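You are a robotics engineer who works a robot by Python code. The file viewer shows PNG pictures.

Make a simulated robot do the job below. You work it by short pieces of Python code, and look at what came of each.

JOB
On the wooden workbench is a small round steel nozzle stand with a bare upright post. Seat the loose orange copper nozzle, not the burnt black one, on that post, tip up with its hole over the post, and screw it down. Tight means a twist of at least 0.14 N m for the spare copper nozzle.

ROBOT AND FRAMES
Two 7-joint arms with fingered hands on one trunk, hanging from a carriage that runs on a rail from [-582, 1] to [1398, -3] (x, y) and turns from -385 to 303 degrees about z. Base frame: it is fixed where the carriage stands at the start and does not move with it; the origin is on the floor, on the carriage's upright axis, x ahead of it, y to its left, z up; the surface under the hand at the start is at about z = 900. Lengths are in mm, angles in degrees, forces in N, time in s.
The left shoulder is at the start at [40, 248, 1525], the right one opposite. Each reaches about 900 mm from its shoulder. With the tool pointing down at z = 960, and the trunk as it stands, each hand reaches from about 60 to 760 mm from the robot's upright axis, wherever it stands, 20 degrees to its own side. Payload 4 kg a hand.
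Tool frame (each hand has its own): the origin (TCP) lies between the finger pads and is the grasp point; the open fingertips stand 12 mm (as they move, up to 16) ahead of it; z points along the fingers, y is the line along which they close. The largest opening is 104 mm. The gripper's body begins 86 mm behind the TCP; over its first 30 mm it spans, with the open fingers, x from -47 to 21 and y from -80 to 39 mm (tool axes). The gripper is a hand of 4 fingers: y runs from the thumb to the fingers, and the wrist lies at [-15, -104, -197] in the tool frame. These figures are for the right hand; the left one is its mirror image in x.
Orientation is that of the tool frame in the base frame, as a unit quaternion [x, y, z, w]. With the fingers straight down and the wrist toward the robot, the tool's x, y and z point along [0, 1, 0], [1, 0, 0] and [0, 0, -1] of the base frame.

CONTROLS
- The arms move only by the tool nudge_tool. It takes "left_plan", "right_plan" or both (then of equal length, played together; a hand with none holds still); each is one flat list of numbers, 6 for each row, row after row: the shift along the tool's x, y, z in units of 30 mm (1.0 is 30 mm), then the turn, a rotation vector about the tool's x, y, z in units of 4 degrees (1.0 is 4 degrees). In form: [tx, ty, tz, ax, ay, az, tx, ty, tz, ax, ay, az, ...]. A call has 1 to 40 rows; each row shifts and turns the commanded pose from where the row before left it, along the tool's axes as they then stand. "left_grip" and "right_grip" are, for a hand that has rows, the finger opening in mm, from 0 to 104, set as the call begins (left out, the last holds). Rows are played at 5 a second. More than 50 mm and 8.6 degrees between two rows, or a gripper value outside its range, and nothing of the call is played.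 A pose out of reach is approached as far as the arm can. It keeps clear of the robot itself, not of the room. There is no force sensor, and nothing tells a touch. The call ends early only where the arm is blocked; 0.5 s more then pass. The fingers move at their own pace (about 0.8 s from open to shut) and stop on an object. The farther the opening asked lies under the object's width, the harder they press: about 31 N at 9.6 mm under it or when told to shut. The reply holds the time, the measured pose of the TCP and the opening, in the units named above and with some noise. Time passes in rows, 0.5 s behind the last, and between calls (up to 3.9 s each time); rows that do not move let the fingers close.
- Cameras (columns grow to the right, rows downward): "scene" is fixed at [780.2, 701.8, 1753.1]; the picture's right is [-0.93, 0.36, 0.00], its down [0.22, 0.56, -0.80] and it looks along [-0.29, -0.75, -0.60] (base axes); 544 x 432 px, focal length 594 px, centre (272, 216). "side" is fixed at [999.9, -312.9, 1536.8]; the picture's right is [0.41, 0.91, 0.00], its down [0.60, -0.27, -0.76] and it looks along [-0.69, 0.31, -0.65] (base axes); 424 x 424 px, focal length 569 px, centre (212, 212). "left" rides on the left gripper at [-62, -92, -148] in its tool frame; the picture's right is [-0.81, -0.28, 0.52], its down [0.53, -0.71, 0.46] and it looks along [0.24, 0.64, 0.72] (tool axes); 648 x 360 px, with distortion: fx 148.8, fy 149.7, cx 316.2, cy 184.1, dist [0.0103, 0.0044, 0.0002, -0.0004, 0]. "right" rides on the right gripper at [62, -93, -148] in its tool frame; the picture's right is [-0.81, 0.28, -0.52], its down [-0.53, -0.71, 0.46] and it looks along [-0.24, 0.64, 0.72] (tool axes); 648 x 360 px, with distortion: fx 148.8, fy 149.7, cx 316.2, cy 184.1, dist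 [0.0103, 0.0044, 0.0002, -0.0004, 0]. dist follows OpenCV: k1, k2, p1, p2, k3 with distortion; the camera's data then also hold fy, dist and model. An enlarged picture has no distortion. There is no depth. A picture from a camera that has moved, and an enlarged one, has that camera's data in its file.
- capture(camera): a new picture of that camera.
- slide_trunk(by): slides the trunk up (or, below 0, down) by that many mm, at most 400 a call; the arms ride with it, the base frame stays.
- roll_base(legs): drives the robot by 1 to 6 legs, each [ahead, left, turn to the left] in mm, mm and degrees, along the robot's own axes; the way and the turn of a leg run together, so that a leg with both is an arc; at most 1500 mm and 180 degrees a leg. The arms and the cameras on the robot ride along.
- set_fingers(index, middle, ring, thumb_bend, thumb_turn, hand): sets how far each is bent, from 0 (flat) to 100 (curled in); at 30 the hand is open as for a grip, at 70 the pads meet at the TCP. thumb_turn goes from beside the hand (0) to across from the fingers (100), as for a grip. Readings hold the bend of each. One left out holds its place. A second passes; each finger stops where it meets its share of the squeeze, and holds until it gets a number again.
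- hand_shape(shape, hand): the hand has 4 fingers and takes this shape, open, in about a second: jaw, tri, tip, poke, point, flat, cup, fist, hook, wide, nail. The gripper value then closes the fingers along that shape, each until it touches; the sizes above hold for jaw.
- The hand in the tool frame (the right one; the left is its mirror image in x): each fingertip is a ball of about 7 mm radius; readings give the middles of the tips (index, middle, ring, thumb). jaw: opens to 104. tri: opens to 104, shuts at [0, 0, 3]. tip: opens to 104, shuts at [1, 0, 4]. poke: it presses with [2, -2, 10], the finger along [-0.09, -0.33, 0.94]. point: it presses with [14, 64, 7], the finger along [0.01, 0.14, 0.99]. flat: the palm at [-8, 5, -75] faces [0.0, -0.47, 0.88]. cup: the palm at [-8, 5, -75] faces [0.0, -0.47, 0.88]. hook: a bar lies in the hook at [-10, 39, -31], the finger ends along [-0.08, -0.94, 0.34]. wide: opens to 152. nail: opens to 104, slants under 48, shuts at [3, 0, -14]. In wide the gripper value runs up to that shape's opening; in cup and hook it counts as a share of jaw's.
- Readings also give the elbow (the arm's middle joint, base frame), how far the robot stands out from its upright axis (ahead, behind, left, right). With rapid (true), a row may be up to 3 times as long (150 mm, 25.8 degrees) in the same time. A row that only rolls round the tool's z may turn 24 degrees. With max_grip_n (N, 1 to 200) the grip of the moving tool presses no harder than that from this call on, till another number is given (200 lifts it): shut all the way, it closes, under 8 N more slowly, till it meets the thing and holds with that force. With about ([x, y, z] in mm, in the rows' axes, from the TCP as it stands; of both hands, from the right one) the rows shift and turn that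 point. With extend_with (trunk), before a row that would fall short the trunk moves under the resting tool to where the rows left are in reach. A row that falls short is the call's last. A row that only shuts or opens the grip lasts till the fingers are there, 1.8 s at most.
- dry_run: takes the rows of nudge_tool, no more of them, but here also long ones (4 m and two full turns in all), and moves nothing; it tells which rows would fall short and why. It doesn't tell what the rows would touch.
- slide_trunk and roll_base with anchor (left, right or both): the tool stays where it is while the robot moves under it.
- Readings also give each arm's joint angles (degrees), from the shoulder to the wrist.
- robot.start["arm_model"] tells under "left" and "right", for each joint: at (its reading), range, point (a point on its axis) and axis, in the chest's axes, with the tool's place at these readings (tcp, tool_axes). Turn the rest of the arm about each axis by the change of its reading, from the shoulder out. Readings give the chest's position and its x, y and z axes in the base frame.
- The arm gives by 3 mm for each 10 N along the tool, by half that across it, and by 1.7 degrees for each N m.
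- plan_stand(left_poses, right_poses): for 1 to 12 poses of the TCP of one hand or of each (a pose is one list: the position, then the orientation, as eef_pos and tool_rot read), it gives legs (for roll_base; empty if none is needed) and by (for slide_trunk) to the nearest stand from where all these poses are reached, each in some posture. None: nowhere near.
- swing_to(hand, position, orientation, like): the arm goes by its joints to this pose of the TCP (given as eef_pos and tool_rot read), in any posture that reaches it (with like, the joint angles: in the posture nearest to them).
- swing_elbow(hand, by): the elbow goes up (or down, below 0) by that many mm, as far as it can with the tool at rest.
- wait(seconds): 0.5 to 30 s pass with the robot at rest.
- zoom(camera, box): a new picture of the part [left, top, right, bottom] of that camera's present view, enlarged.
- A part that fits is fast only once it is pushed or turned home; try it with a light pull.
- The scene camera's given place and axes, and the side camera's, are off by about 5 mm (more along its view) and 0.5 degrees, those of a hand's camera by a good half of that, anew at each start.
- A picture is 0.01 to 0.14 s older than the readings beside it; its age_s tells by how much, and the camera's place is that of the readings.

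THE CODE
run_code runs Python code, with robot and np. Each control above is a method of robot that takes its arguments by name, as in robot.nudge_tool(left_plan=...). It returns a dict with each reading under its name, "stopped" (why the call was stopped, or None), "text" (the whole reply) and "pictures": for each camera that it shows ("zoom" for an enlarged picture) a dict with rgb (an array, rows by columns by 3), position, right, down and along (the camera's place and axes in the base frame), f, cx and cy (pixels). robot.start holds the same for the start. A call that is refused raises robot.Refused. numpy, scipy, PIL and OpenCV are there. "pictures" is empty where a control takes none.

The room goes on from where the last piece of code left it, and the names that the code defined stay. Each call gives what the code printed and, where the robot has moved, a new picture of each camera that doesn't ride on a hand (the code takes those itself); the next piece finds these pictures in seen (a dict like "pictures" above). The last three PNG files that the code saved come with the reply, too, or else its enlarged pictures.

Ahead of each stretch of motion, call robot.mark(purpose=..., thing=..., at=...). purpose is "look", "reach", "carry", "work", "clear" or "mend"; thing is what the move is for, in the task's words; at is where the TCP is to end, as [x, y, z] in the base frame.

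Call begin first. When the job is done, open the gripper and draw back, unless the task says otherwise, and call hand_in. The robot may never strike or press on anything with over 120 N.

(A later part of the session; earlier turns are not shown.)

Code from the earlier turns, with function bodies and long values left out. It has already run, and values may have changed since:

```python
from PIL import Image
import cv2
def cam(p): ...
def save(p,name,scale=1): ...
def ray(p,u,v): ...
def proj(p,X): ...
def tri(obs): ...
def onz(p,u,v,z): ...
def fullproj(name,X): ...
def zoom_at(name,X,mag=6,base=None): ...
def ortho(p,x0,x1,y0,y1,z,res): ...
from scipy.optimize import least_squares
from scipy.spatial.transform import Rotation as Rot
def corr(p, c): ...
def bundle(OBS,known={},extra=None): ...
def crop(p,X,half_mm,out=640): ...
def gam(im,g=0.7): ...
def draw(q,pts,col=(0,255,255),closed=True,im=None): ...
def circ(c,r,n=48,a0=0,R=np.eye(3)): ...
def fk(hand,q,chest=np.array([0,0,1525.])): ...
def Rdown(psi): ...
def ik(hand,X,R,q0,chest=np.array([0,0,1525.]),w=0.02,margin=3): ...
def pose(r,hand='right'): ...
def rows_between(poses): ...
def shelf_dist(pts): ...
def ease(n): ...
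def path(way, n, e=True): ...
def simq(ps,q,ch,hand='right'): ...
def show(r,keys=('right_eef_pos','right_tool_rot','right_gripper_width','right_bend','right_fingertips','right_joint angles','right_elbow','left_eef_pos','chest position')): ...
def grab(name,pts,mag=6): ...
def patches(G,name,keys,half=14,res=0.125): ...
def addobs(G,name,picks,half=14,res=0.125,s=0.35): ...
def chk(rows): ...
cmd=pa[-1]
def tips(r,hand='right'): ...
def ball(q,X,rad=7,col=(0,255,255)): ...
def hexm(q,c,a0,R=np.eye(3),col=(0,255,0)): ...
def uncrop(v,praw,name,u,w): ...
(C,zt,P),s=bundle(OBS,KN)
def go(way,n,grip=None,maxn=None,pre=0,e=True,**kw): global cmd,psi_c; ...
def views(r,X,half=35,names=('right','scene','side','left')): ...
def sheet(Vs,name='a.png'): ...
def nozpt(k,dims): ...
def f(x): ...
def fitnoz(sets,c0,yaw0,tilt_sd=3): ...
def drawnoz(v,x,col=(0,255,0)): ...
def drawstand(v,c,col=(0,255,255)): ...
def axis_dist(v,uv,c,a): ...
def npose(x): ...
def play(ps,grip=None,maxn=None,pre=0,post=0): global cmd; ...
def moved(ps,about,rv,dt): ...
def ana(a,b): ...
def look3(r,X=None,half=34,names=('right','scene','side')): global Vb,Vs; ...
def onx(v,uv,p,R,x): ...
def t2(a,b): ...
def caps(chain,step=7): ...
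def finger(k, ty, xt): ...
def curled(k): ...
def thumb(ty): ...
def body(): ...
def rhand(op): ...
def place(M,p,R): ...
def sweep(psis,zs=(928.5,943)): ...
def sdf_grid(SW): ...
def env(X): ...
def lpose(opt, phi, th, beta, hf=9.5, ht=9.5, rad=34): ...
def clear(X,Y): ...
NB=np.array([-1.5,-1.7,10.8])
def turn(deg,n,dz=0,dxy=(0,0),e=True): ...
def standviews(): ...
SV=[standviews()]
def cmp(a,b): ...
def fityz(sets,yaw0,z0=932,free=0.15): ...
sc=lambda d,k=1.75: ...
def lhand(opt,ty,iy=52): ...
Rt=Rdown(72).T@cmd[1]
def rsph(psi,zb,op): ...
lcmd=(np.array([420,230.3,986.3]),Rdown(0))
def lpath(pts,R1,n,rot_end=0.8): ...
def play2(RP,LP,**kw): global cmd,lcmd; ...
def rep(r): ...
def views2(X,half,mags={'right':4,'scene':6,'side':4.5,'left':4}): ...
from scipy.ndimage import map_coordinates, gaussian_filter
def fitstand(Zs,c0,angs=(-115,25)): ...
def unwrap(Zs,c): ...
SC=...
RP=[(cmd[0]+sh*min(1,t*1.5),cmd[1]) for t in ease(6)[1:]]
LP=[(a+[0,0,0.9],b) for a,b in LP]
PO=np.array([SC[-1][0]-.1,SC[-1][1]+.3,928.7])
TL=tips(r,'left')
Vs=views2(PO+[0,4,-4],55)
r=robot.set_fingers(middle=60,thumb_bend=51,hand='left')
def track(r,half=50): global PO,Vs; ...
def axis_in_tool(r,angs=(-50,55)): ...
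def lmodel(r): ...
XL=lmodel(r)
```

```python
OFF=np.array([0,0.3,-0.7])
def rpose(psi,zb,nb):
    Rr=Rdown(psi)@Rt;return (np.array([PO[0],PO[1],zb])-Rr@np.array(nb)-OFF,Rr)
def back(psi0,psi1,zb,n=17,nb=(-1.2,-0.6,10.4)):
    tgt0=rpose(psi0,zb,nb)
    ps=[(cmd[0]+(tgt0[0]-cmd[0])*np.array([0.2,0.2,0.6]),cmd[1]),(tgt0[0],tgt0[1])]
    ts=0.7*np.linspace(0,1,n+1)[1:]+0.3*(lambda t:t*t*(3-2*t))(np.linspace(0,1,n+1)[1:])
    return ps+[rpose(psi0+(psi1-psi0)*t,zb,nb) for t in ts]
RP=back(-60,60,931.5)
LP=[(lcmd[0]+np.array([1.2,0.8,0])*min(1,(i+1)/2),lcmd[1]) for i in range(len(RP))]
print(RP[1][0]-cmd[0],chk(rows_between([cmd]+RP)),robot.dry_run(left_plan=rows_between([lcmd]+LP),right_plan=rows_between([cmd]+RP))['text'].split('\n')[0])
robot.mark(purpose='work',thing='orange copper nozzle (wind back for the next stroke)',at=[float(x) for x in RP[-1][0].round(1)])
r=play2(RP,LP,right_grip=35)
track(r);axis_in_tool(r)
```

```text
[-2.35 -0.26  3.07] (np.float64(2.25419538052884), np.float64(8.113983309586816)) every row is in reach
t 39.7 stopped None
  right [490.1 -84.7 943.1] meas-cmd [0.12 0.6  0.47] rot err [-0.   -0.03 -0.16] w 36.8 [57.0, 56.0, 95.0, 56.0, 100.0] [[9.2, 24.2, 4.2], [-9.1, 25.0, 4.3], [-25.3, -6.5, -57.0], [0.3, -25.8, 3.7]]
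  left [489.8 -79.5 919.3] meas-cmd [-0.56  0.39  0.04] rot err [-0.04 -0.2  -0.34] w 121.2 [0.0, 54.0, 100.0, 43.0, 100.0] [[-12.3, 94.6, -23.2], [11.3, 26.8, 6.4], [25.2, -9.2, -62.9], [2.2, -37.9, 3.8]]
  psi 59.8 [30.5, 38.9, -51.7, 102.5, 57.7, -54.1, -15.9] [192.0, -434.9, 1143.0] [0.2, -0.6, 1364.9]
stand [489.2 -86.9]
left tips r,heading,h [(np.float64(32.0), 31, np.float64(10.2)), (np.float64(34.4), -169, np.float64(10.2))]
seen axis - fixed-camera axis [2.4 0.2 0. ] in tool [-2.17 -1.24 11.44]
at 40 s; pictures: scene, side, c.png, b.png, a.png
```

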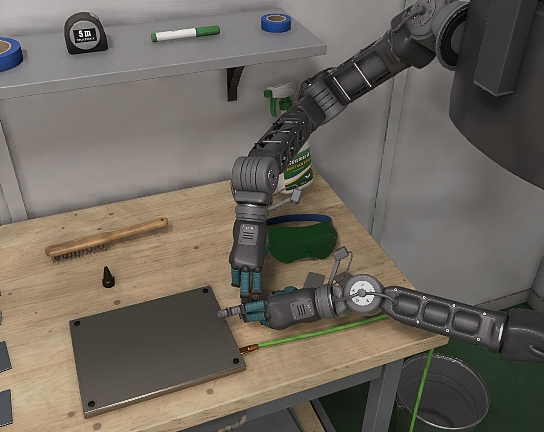

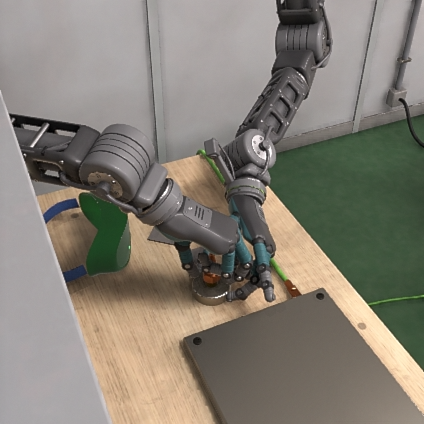

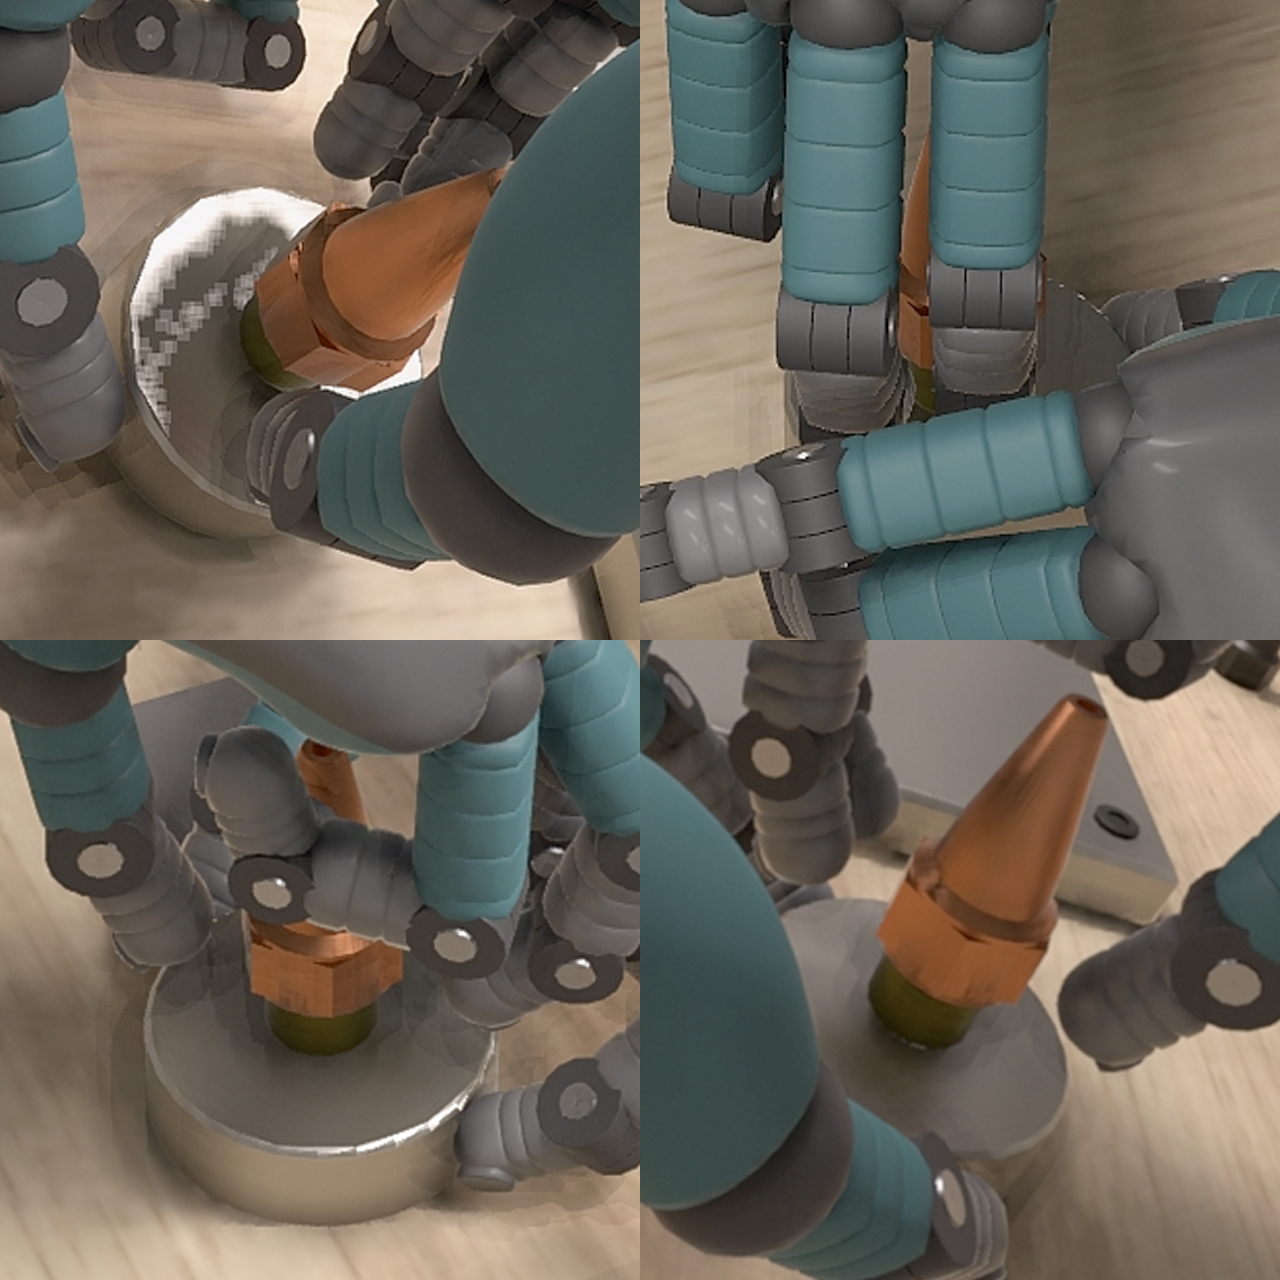

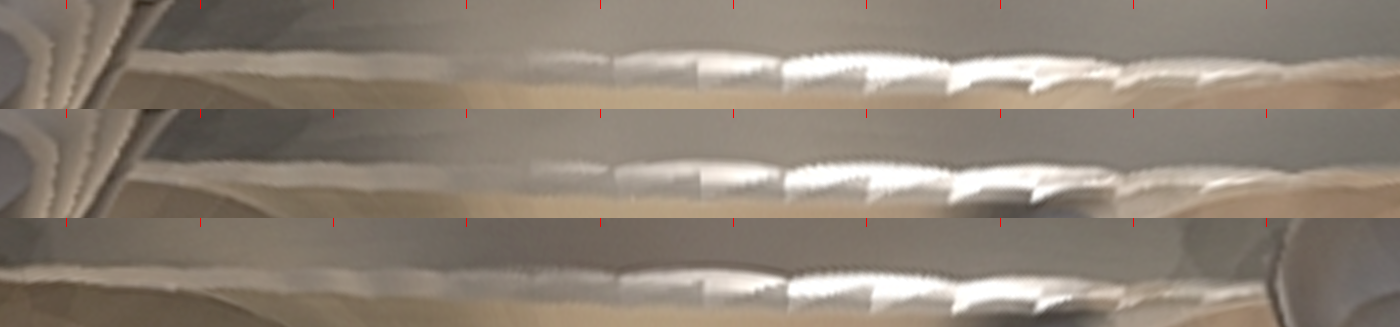

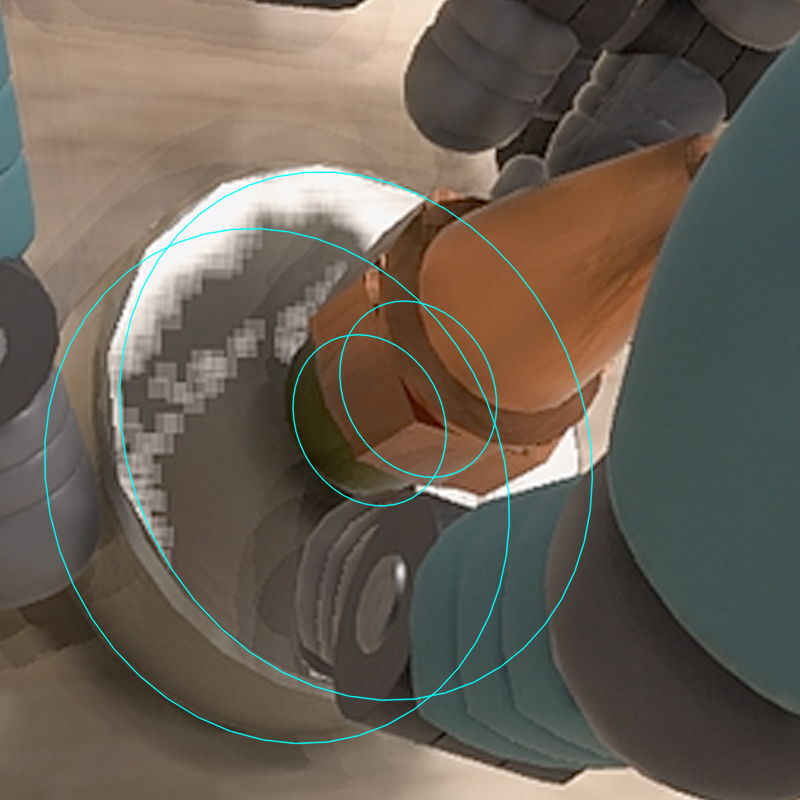

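```python
zb1=robot.zoom(camera='scene',box=[230,60,400,210])['pictures']['zoom'];save(zb1,'a.png',2)
s0=robot.start['pictures']['scene']['rgb'][60:210,230:400]
Image.fromarray(s0).resize((1020,900),Image.LANCZOS).save('b.png')
bl=robot.capture(camera='left')['pictures']['left'];save(bl,'c.png',2)
```

```text
at 40 s; pictures: a.png, b.png, c.png
```

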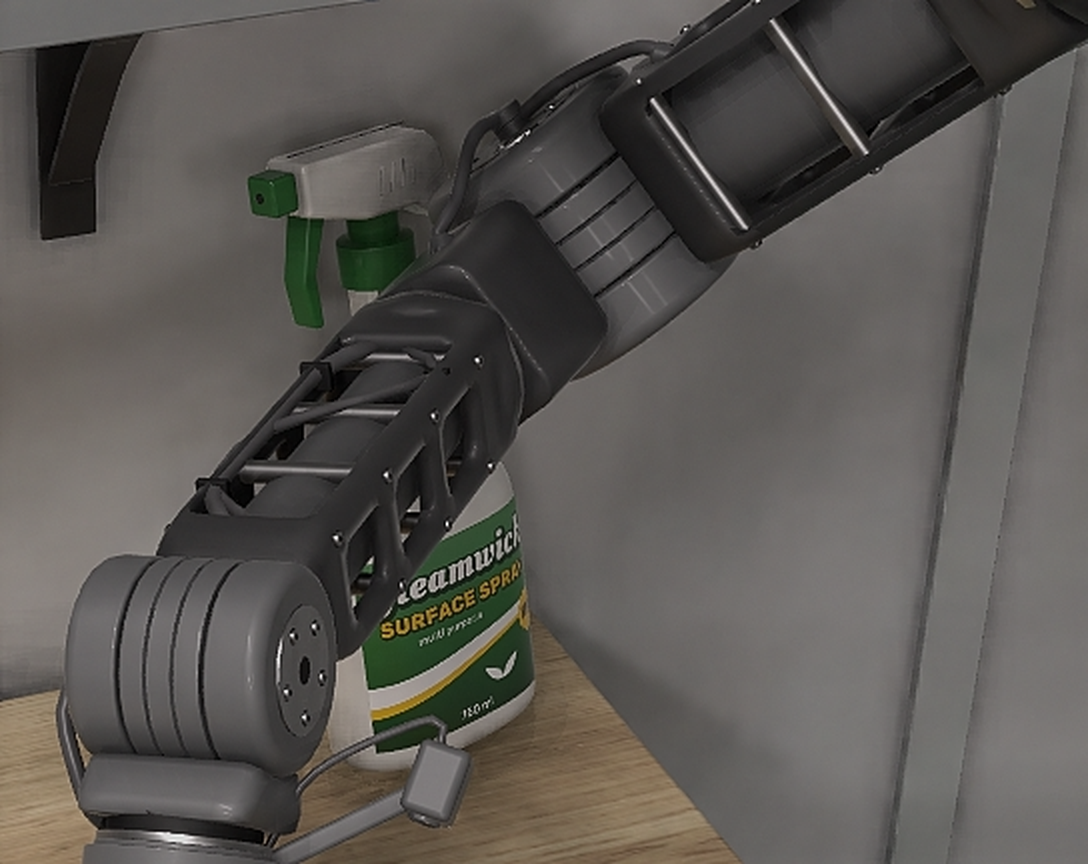

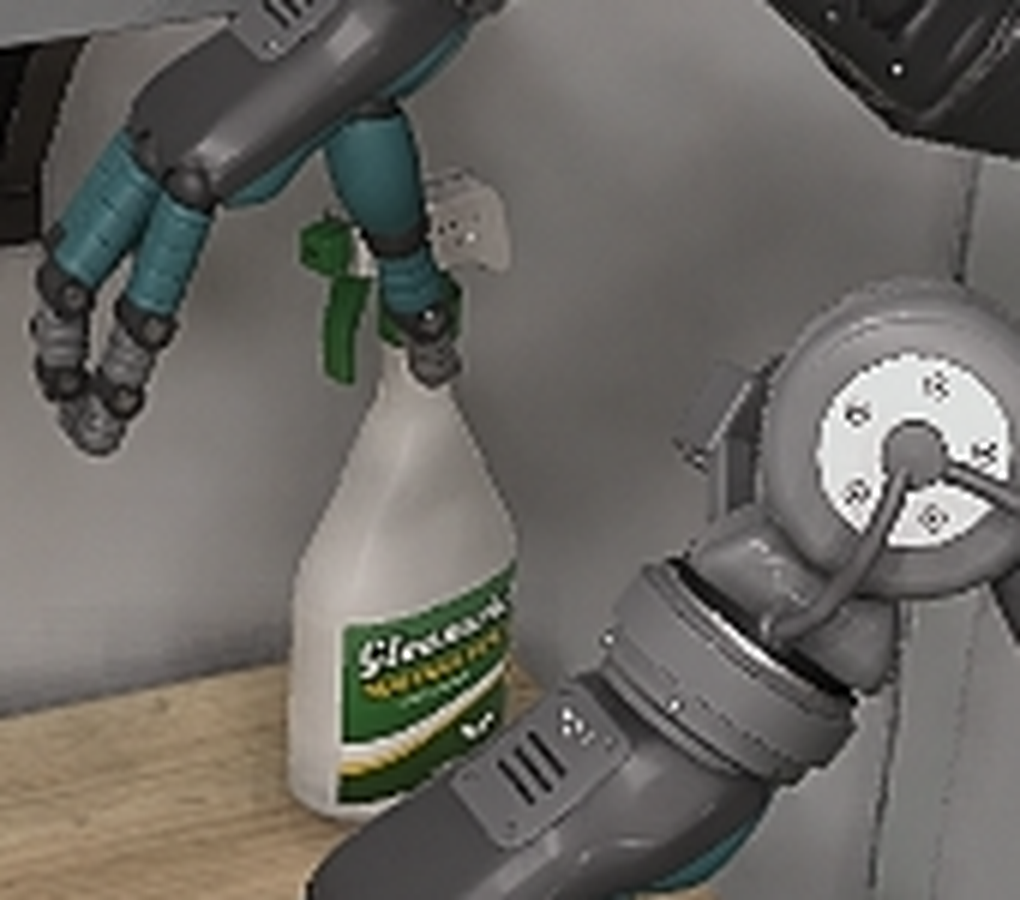

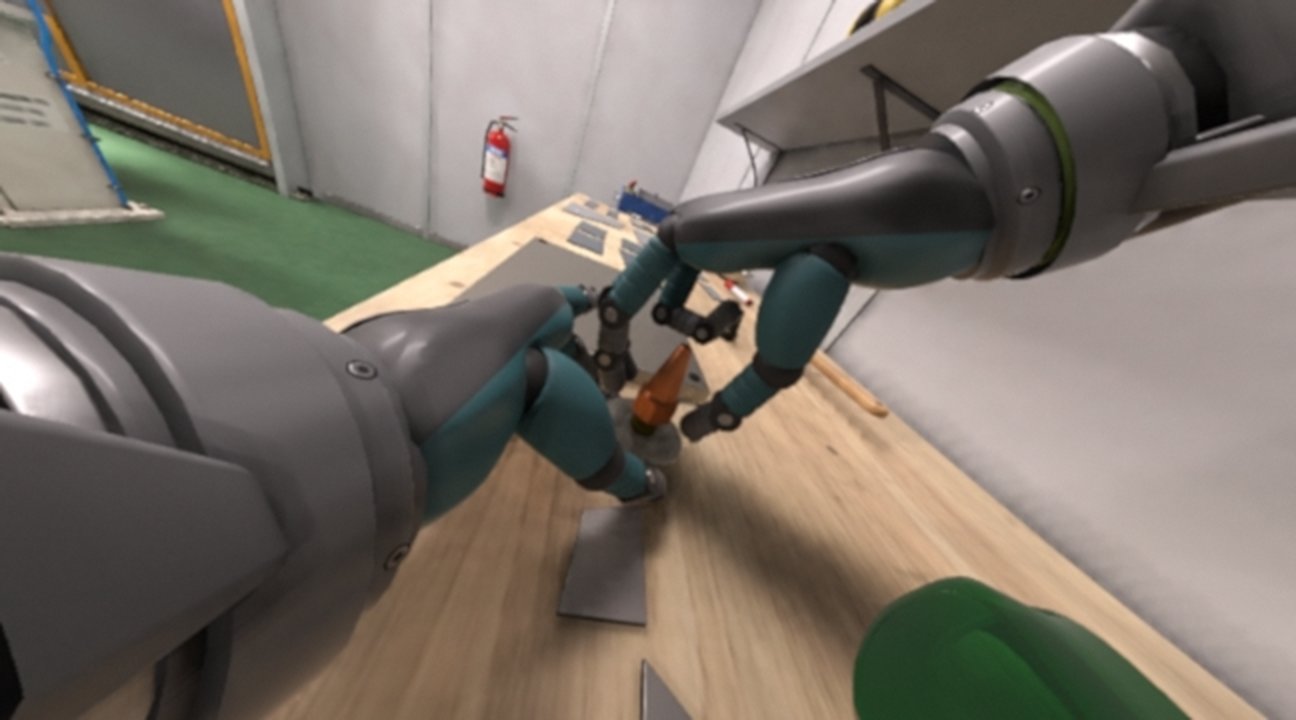

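```python
zbc=corr(zb1,C['scene']);S=corr(robot.start['pictures']['scene'],C['scene'])
for uv in ((298,186),(297,184),(297,188)): print('base',onz(S,*uv,900))
B0=onz(S,297.5,185,900)
for nm,uv in (('collar',(300,113)),('spout',(284,101)),('top',(305,90)),('rear',(314,100)),('shoulder',(297,150))):
    print(nm,axis_dist(S,uv,B0,np.array([0,0,1.])))
for nm,uv in (('collar',(377/2,255/2)),('spout',(268/2,195/2))): print('now',nm,axis_dist(zbc,uv,B0,np.array([0,0,1.])))
ch=np.array(r['chest position']);q=np.array(r['right_joint angles']);pts=fk('right',q,ch)[2]
sh_,el,wr=pts[1],pts[3],pts[5];print(sh_,el,wr)
u=(wr-sh_)/np.linalg.norm(wr-sh_)
for a in (0,10,20,30,40,50):
    for s_ in (1,):
        print(a,sh_+Rot.from_rotvec(u*np.radians(a*s_)).apply(el-sh_),'|',sh_+Rot.from_rotvec(-u*np.radians(a*s_)).apply(el-sh_))
```

```text
base [ 238.69 -448.03  900.  ]
base [ 237.44 -457.44  900.  ]
base [ 244.75 -440.49  900.  ]
collar (np.float64(205.06238729619304), np.float64(-2.247889090604791))
spout (np.float64(235.04391502716004), np.float64(-40.988684421452))
top (np.float64(264.2380932188106), np.float64(6.801393703560769))
rear (np.float64(240.31932406158424), np.float64(28.94539349400594))
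shoulder (np.float64(103.76580313268592), np.float64(-5.375235931849587))
now collar (np.float64(226.76076109327423), np.float64(-36.085447767159906))
now spout (np.float64(253.26778628000667), np.float64(-80.78834397276836))
[  40.2 -248.9 1364.9] [ 192.45 -433.87 1143.93] [ 448.59 -191.3  1136.35]
0 [ 192.45 -433.87 1143.93] | [ 192.45 -433.87 1143.93]
10 [ 172.73 -410.24 1114.65] | [ 213.24 -451.08 1176.74]
20 [ 154.67 -380.9  1089.78] | [ 234.46 -461.34 1212.09]
30 [ 138.83 -346.75 1070.08] | [ 255.48 -464.34 1248.88]
40 [ 125.69 -308.83 1056.16] | [ 275.65 -459.99 1286.02]
50 [ 115.64 -268.28 1048.43] | [ 294.36 -448.43 1322.37]
at 40 s; pictures: none, as the robot has not moved
```

```python
robot.mark(purpose='mend',thing='spray bottle (let it back upright)',at=[float(x) for x in pose(r)[0]])
r=robot.swing_elbow(hand='right',by=-22);rep(r)
save(robot.zoom(camera='scene',box=[230,60,400,210])['pictures']['zoom'],'a.png',2)
```

```text
t 40.6 stopped None
  right [489.9 -84.8 943. ] meas-cmd [-0.08  0.5   0.37] rot err [-0.08  0.11 -0.16] w 36.8 [57.0, 56.0, 95.0, 56.0, 100.0] [[9.2, 24.2, 4.2], [-9.1, 25.0, 4.3], [-25.3, -6.5, -57.0], [0.3, -25.8, 3.7]]
  left [489.7 -79.4 919.3] meas-cmd [-0.66  0.49  0.04] rot err [-0.04 -0.2  -0.34] w 120.9 [0.0, 54.0, 100.0, 43.0, 100.0] [[-12.3, 94.6, -23.2], [11.3, 26.8, 6.4], [25.2, -9.2, -62.9], [2.2, -37.9, 3.8]]
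  psi 59.8 [26.1, 36.0, -45.9, 102.5, 55.5, -57.4, -18.5] [182.6, -420.3, 1129.6] [0.1, -0.4, 1365.5]
at 41 s; pictures: scene, side, a.png
```

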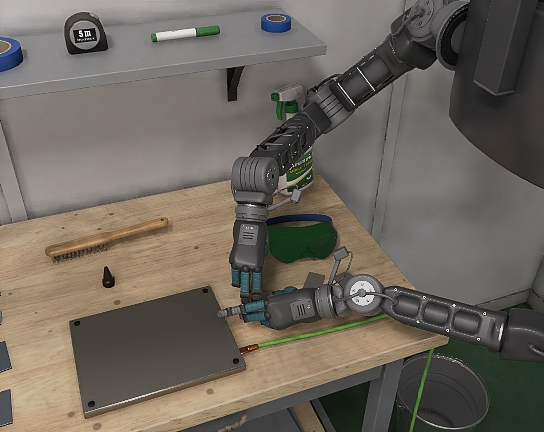

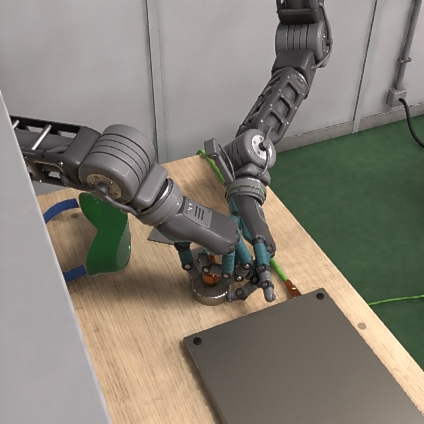

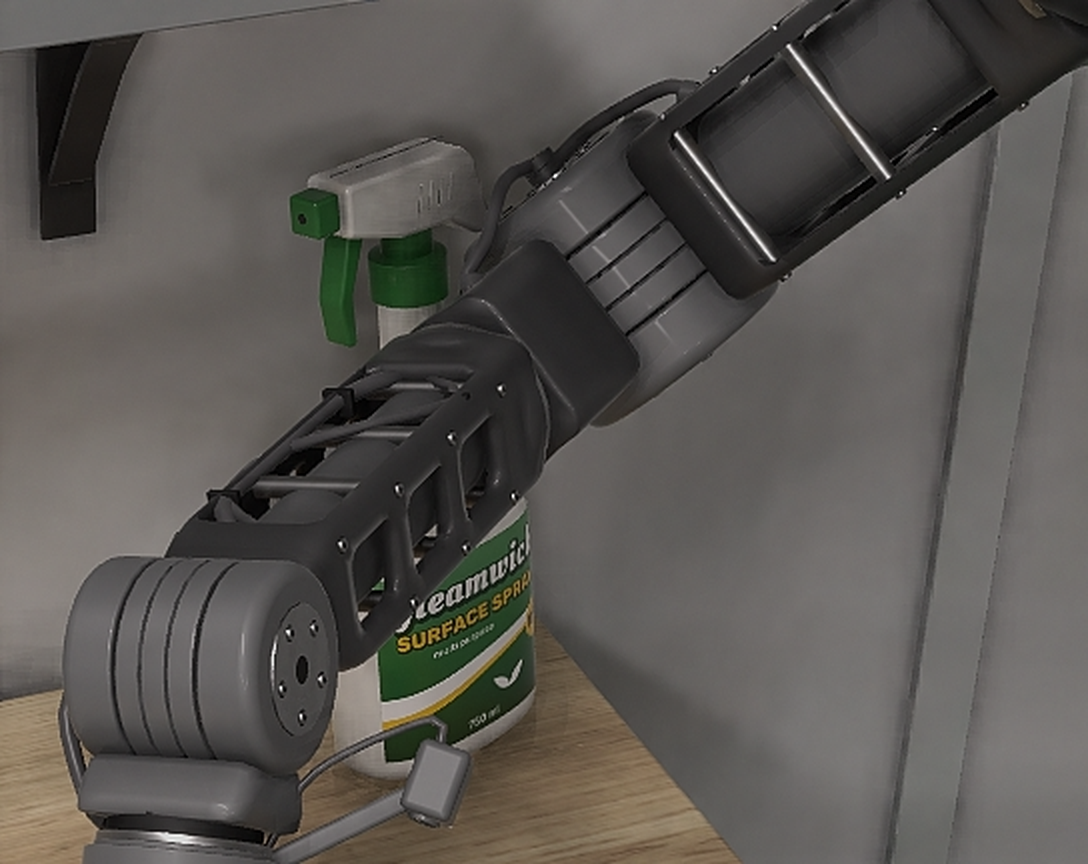

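```python
r=robot.swing_elbow(hand='right',by=-25);print(r['right_elbow'],r['stopped'])
save(robot.zoom(camera='scene',box=[230,60,400,210])['pictures']['zoom'],'b.png',1)
r=robot.swing_elbow(hand='right',by=-50);rep(r)
save(robot.zoom(camera='scene',box=[230,60,400,210])['pictures']['zoom'],'a.png',2)
```

```text
[165.2, -395.2, 1101.6] None
t 42.8 stopped None
  right [490.2 -85.3 943. ] meas-cmd [ 0.22 -0.    0.37] rot err [-0.08  0.11 -0.16] w 36.7 [57.0, 56.0, 95.0, 56.0, 100.0] [[9.2, 24.2, 4.2], [-9.1, 25.0, 4.3], [-25.3, -6.5, -57.0], [0.3, -25.8, 3.7]]
  left [489.8 -79.7 919.2] meas-cmd [-0.56  0.19 -0.06] rot err [-0.04 -0.2  -0.34] w 120.8 [0.0, 54.0, 100.0, 43.0, 100.0] [[-12.3, 94.6, -23.2], [11.3, 26.8, 6.4], [25.2, -9.2, -62.9], [2.2, -37.9, 3.8]]
  psi 59.8 [9.1, 9.1, -15.6, 102.4, 37.6, -78.6, -39.8] [117.8, -294.6, 1051.4] [0.2, -0.7, 1365.6]
at 43 s; pictures: scene, side, b.png, a.png
```

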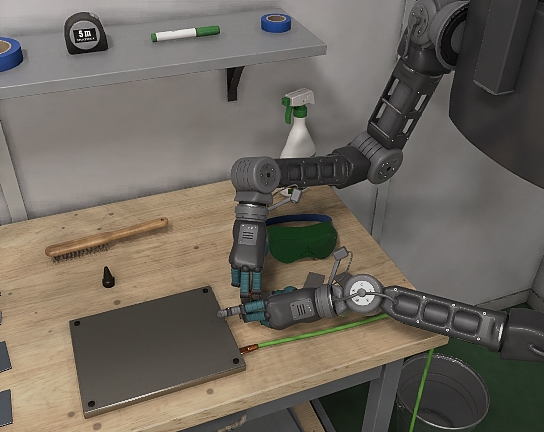

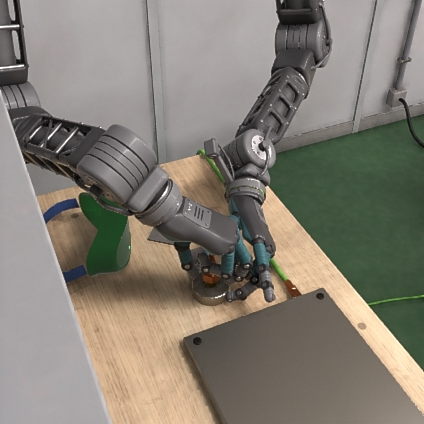

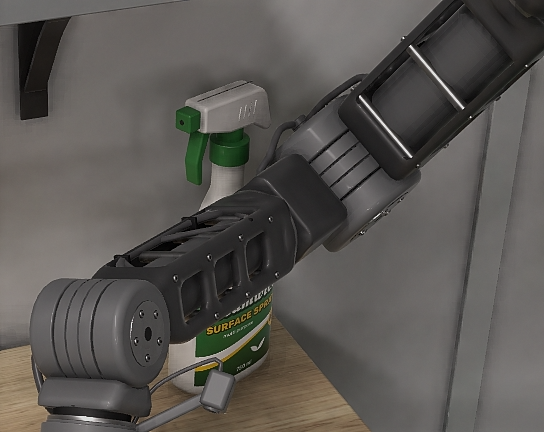

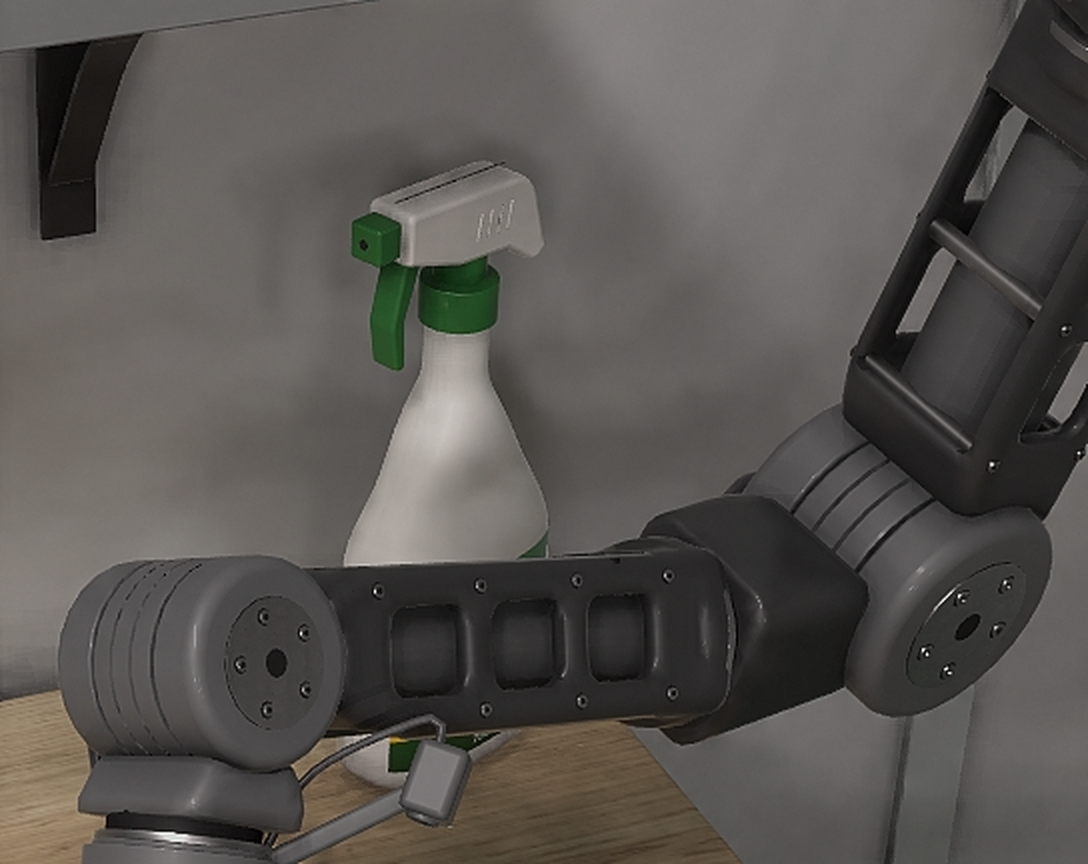

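```python
def sideview(name='a.png'):
    z=robot.zoom(camera='side', box=[180,250,245,315])['pictures']['zoom']
    v=crop(corr(z,C['side']),[PO[0],PO[1],940],30,900);v['rgb']=gam(v['rgb']);save(v,name);return v
vsd=sideview()
v=Vs['side'][1]
x=fityz([(v,{('t',0):(332,329),('b',0):(332,376),('t',60):(402,298),('b',60):(402,338),('b',-60):(251,350),'tip':(319,107)})],-12)
q=np.array([18.0,-1.1,-40.1,91.8,-30.1,-109.7,89.0])
for a in range(-60,61,15):
    pp,RR=rpose(a,931.5,(-1,0,10.4));q,e=ik('right',pp,RR,q,ch,margin=1);print(a,q.round(),fk('right',q,ch)[2][3].round())
q=np.array(r['right_joint angles'])
for a in range(60,-61,-15):
    pp,RR=rpose(a,931.5,(-1,0,10.4));q,e=ik('right',pp,RR,q,ch,margin=1);print(a,q.round(),fk('right',q,ch)[2][3].round())
```

```text
[489.21 -86.35 932.17 -18.18] res 5.202126686693096
-60 [  17.   -1.  -40.   93.  -30. -110.   89.] [ 160. -225. 1063.]
-45 [  16.    5.  -43.  100.  -25. -103.   80.] [ 151. -259. 1059.]
-30 [ 15.  12. -44. 105. -19. -95.  70.] [ 145. -293. 1060.]
-15 [ 15.  18. -45. 109. -11. -87.  61.] [ 142. -328. 1066.]
0 [ 16.  24. -45. 111.  -1. -78.  50.] [ 143. -361. 1077.]
15 [ 18.  30. -45. 112.  11. -69.  38.] [ 149. -391. 1093.]
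30 [ 21.  35. -47. 111.  25. -61.  23.] [ 159. -415. 1111.]
45 [ 25.  38. -49. 107.  41. -56.   5.] [ 173. -429. 1128.]
60 [ 29.  38. -50. 103.  57. -55. -17.] [ 187. -432. 1138.]
60 [  9.   9. -16. 103.  38. -79. -40.] [ 119. -293. 1052.]
45 [  4.   5. -15. 107.  25. -75. -27.] [  93. -271. 1044.]
30 [  0.   0. -14. 111.  11. -73. -15.] [  70. -242. 1040.]
15 [ -3.  -6. -15. 112.  -5. -71.  -2.] [  53. -208. 1042.]
0 [ -5. -12. -16. 111. -20. -70.  11.] [  42. -173. 1048.]
-15 [ -6. -18. -17. 109. -35. -72.  25.] [  39. -143. 1057.]
-30 [ -5. -22. -18. 105. -48. -75.  40.] [  45. -119. 1066.]
-45 [ -1. -22. -20. 100. -55. -84.  57.] [  66. -118. 1068.]
-60 [  5. -22. -21.  93. -58. -94.  72.] [  93. -117. 1072.]
at 43 s; pictures: a.png
```

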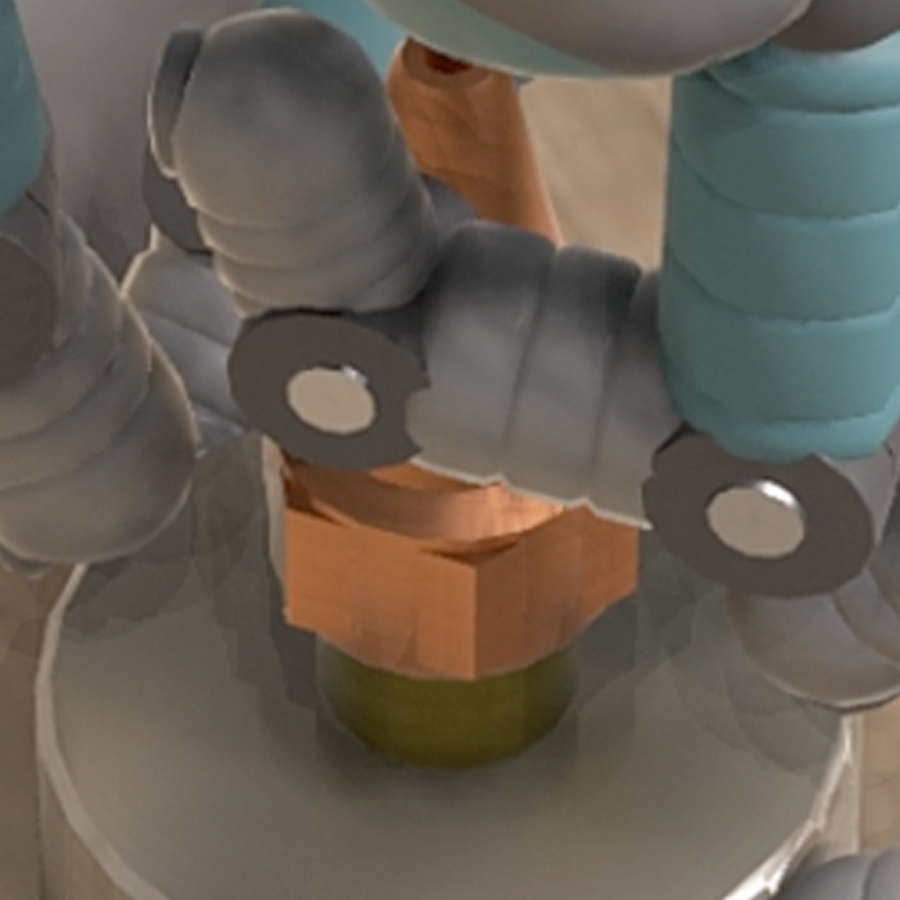

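```python
x=fityz([(vsd,{('t',0):(476,565),('b',0):(474,679),('t',-60):(286,508),('b',-60):(286,622),('b',60):(637,587)})],-18)
OFF=np.array([-0.4,0.3,0.2]);NBG=(-2,-0.5,10.4)
def stroke(psi0,psi1,zb,n=16,press=2.0,pitch=2.2,wait=5):
    a=rpose(psi0,zb,NBG)
    ps=[a]*(wait-1)+[rpose(psi0,zb-press*.5,NBG)]
    l=np.linspace(0,1,n+1)[1:];ts=0.75*l+0.25*l*l*(3-2*l)
    return ps+[rpose(psi0+(psi1-psi0)*t,zb-press-pitch*(psi0-psi1)*t/360,NBG) for t in ts]
RP=stroke(60,-60,931.4)
print(RP[0][0]-cmd[0],chk(rows_between([cmd]+RP)),robot.dry_run(right_plan=rows_between([cmd]+RP))['text'].split('\n')[0])
robot.mark(purpose='work',thing='orange copper nozzle',at=[float(x) for x in RP[-1][0].round(1)])
r=play2(RP,None,right_grip=0,max_grip_n=16)
track(r)
```

```text
[489.08 -86.65 932.18 -16.66] res 0.8825676686568624
[-2.09 -0.59 -1.  ] (np.float64(2.3910615413355245), np.float64(8.422851562500002)) every row is in reach
t 47.3 stopped None
  right [491.  -86.3 939.3] meas-cmd [-0.18 -0.29  0.4 ] rot err [-0.07 -0.39 -0.09] w 14.6 [68.0, 64.0, 100.0, 63.0, 100.0] [[9.0, 10.3, 3.5], [-9.2, 13.6, 3.8], [-24.7, -3.5, -64.7], [-0.1, -15.7, 2.9]]
  left [489.7 -79.7 919.2] meas-cmd [-0.66  0.19 -0.06] rot err [-0.04 -0.2  -0.34] w 121.5 [0.0, 55.0, 100.0, 36.0, 100.0] [[-12.3, 94.6, -23.2], [13.0, 25.4, 6.6], [25.2, -9.2, -62.9], [2.2, -37.9, 3.8]]
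  psi -60.1 [16.8, -1.4, -39.6, 92.6, -31.5, -109.2, 88.7] [152.2, -222.4, 1063.0] [0.4, -0.7, 1365.3]
stand [488.8  -87.95]
left tips r,heading,h [(np.float64(31.8), 34, np.float64(8.3)), (np.float64(34.0), -171, np.float64(10.1))]
at 47 s; pictures: scene, side, c.png, b.png
```

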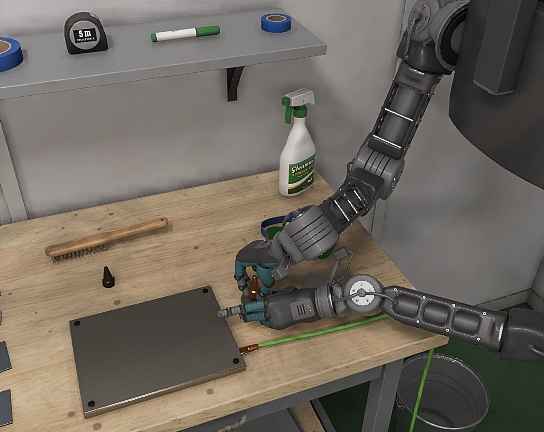

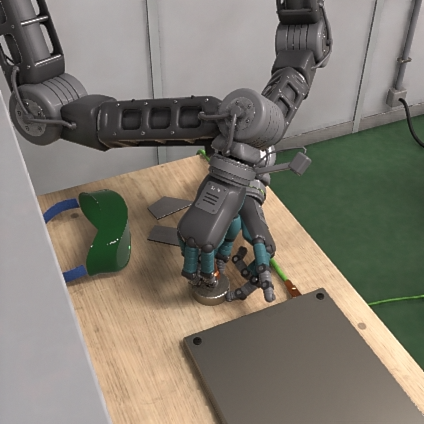

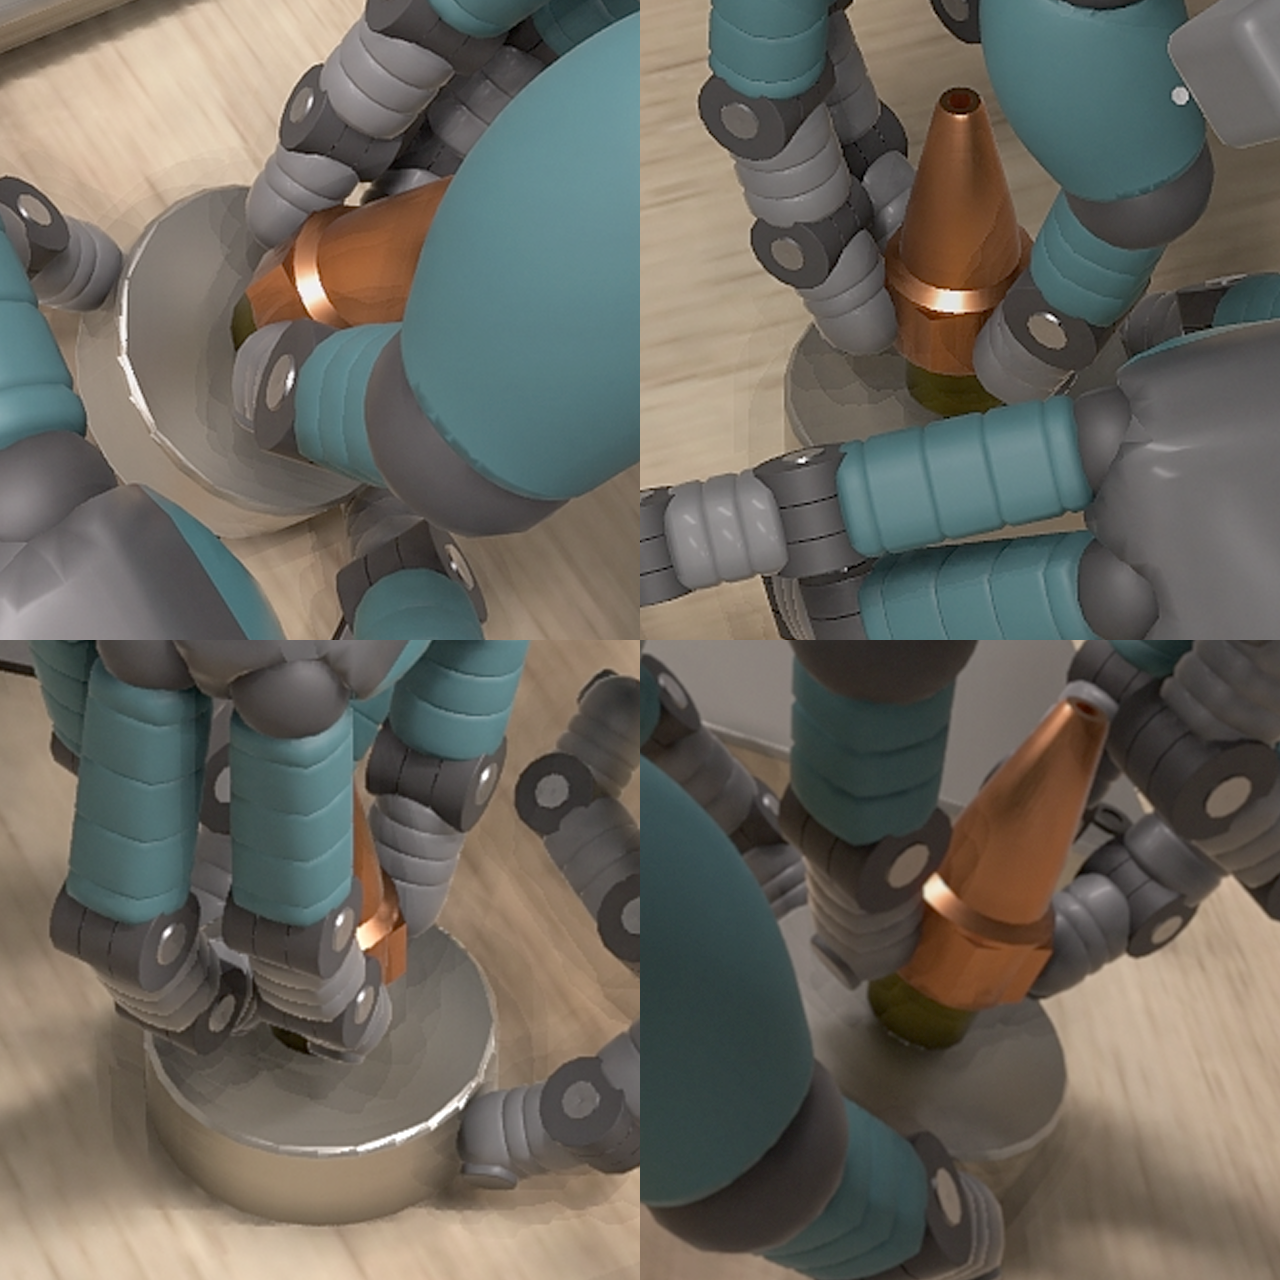

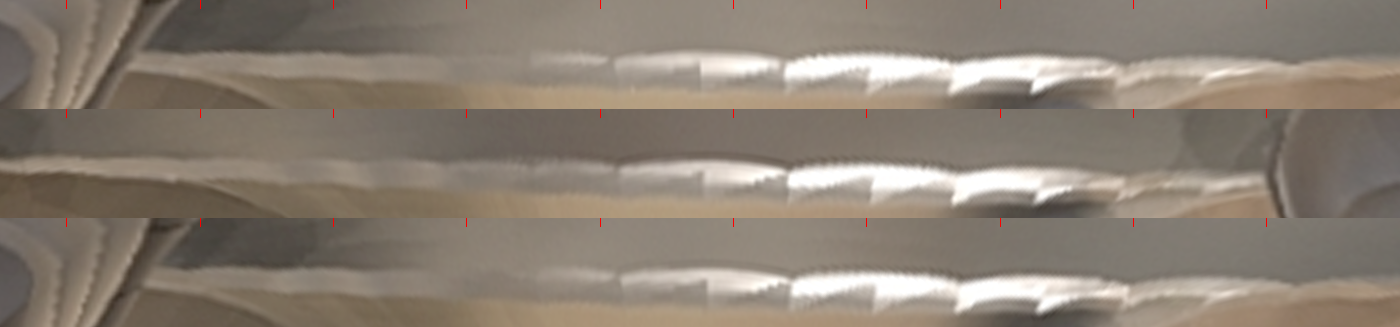

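```python
def tipz(Zs,c,show_=None):
    v=corr(Zs,C['scene']);w=crop(v,[c[0],c[1],977.5],6,240);im=w['rgb'].astype(float)
    g=gaussian_filter(im[...,1],2)
    # centre of the hole: best fitting dark ellipse inside a lighter ring
    best=[]
    for dz in np.arange(-4,2.5,.05):
        for dx in np.arange(-1,1.01,.1):
            X=np.array([c[0],c[1],977.5+dz])+v['right']*dx
            a=proj(w,circ(X,1.45,24));b=proj(w,circ(X,2.2,24))
            best.append((np.mean(map_coordinates(g,[b[:,1]-.5,b[:,0]-.5],order=1)-map_coordinates(g,[a[:,1]-.5,a[:,0]-.5],order=1)),977.5+dz,dx))
    s_,z,dx=max(best);w['rgb']=gam(w['rgb']);draw(w,circ(np.array([c[0],c[1],z])+v['right']*dx,1.8))
    return z,dx,w['rgb']
ims=[]
for i in (0,4,5,6,7,9):
    z,dx,im=tipz(SV[i][0],SC[i+1]);print(i,round(z,2),round(dx,2));ims.append(im)
Image.fromarray(np.hstack(ims)).save('a.png');print(len(SV),len(SC))
```

```text
0 978.5 -0.7
4 975.75 0.1
5 975.8 0.2
6 975.85 0.1
7 975.9 0.2
9 975.45 0.1
10 11
at 47 s; pictures: a.png
```

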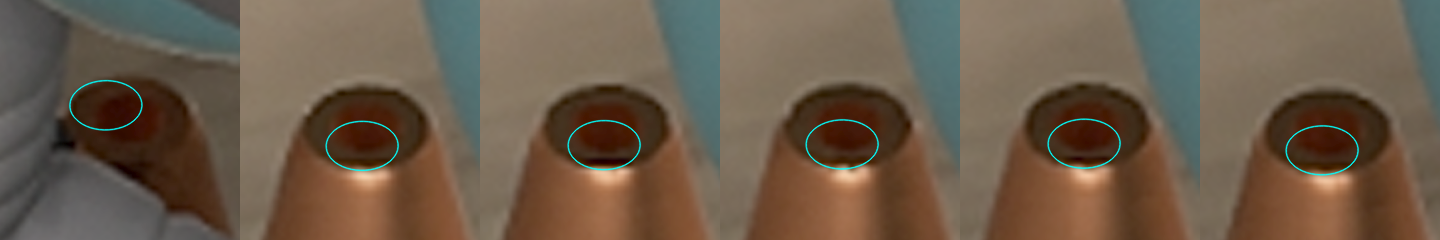

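```python
XL=lmodel(r)
psis=list(range(150,-61,-15));print(psis)
for zb in (931.5,928):
    for op in (0,11): print(zb,op,[int(round(clear(XL,rsph(a,zb,op)))) for a in psis])
def bottle_gap(q,ch):
    pts=fk('right',q,ch)[2];best=1e9
    for t in np.linspace(0,1,15):
        for a,b in ((pts[3],pts[5]),(pts[3],pts[1])):
            x=a+t*(b-a);c=np.array([np.clip(x[0],225,253),-448,np.clip(x[2],1050,1150)]);best=min(best,np.linalg.norm(x-c))
    return best
def swivel(q,ch,pp,RR,deg):
    pts=fk('right',q,ch)[2];u=(pts[5]-pts[1])/np.linalg.norm(pts[5]-pts[1]);el=pts[1]+Rot.from_rotvec(u*np.radians(deg)).apply(pts[3]-pts[1])
    def f(x):
        p_,R_,P_=fk('right',x,ch);return np.r_[p_-pp,np.degrees(Rot.from_matrix(R_@RR.T).as_rotvec())*3,0.3*(P_[3]-el)]
    return least_squares(f,q).x
ch=np.array(r['chest position'])
for qq in ([30.5,38.9,-51.7,102.5,57.7,-54.1,-15.9],[26.1,36.0,-45.9,102.5,55.5,-57.4,-18.5],[22.8,27.2,-36.3,97.2,59.5,-67.9,-38.6]): print('ref',round(bottle_gap(qq,ch)))
q60=np.array([9.1,9.1,-15.6,102.4,37.6,-78.6,-39.8]);pp,RR=rpose(60,931.5,NBG)
for sw in (-10,-15,-20,-25):
    q0=swivel(q60,ch,pp,RR,sw);out={}
    for rng in (range(60,151,15),range(60,-61,-15)):
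        q=q0.copy()
        for a in rng:
            q,e=ik('right',*rpose(a,931.5,NBG),q,ch,margin=1);out[a]=(int(fk('right',q,ch)[2][3][1]),int(q[1]),int(q[5]),int(bottle_gap(q,ch)))
    print(sw,[(a,)+out[a] for a in sorted(out)[::-1]])
```

```text
[150, 135, 120, 105, 90, 75, 60, 45, 30, 15, 0, -15, -30, -45, -60]
931.5 0 [10, 9, 10, 6, 8, 8, 10, 13, 16, 16, 16, 16, 18, 20, 20]
931.5 11 [7, 6, 6, 2, 3, 5, 7, 10, 13, 10, 7, 7, 9, 14, 17]
928 0 [8, 7, 10, 6, 8, 9, 11, 13, 14, 14, 14, 15, 16, 19, 19]
928 11 [4, 4, 6, 2, 3, 5, 7, 10, 11, 7, 5, 5, 8, 13, 16]
ref 34
ref 49
ref 82
-10 [(150, -288, 10, -111, 161), (135, -303, 12, -105, 144), (120, -317, 15, -99, 130), (105, -328, 16, -92, 120), (90, -335, 17, -85, 120), (75, -336, 17, -78, 129), (60, -332, 16, -73, 144), (45, -312, 13, -71, 171), (30, -284, 8, -70, 205), (15, -250, 2, -71, 240), (0, -215, -3, -72, 275), (-15, -183, -9, -75, 297), (-30, -155, -14, -80, 307), (-45, -130, -19, -85, 314), (-60, -117, -21, -93, 315)]
-15 [(150, -294, 11, -109, 156), (135, -311, 14, -103, 136), (120, -326, 16, -97, 121), (105, -339, 19, -89, 108), (90, -348, 20, -82, 106), (75, -353, 21, -75, 113), (60, -350, 20, -71, 126), (45, -332, 17, -69, 153), (30, -304, 12, -69, 187), (15, -271, 6, -71, 223), (0, -237, 0, -73, 257), (-15, -204, -5, -77, 284), (-30, -175, -10, -82, 296), (-45, -148, -15, -88, 305), (-60, -124, -20, -95, 311)]
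-20 [(150, -299, 12, -108, 151), (135, -318, 15, -102, 130), (120, -335, 18, -95, 112), (105, -350, 21, -87, 97), (90, -361, 23, -79, 92), (75, -368, 24, -73, 98), (60, -368, 24, -68, 109), (45, -351, 20, -67, 135), (30, -325, 15, -68, 168), (15, -292, 10, -71, 203), (0, -258, 4, -74, 237), (-15, -225, -1, -79, 267), (-30, -194, -7, -85, 284), (-45, -166, -12, -91, 294), (-60, -140, -17, -97, 302)]
-25 [(150, -304, 14, -106, 147), (135, -325, 17, -100, 123), (120, -344, 20, -93, 103), (105, -360, 23, -85, 87), (90, -373, 25, -77, 78), (75, -382, 27, -70, 82), (60, -384, 27, -65, 92), (45, -369, 24, -65, 118), (30, -344, 19, -67, 149), (15, -312, 13, -71, 184), (0, -279, 7, -75, 217), (-15, -245, 2, -81, 246), (-30, -214, -3, -87, 269), (-45, -184, -8, -93, 282), (-60, -157, -13, -100, 292)]
at 47 s; pictures: none, as the robot has not moved
```

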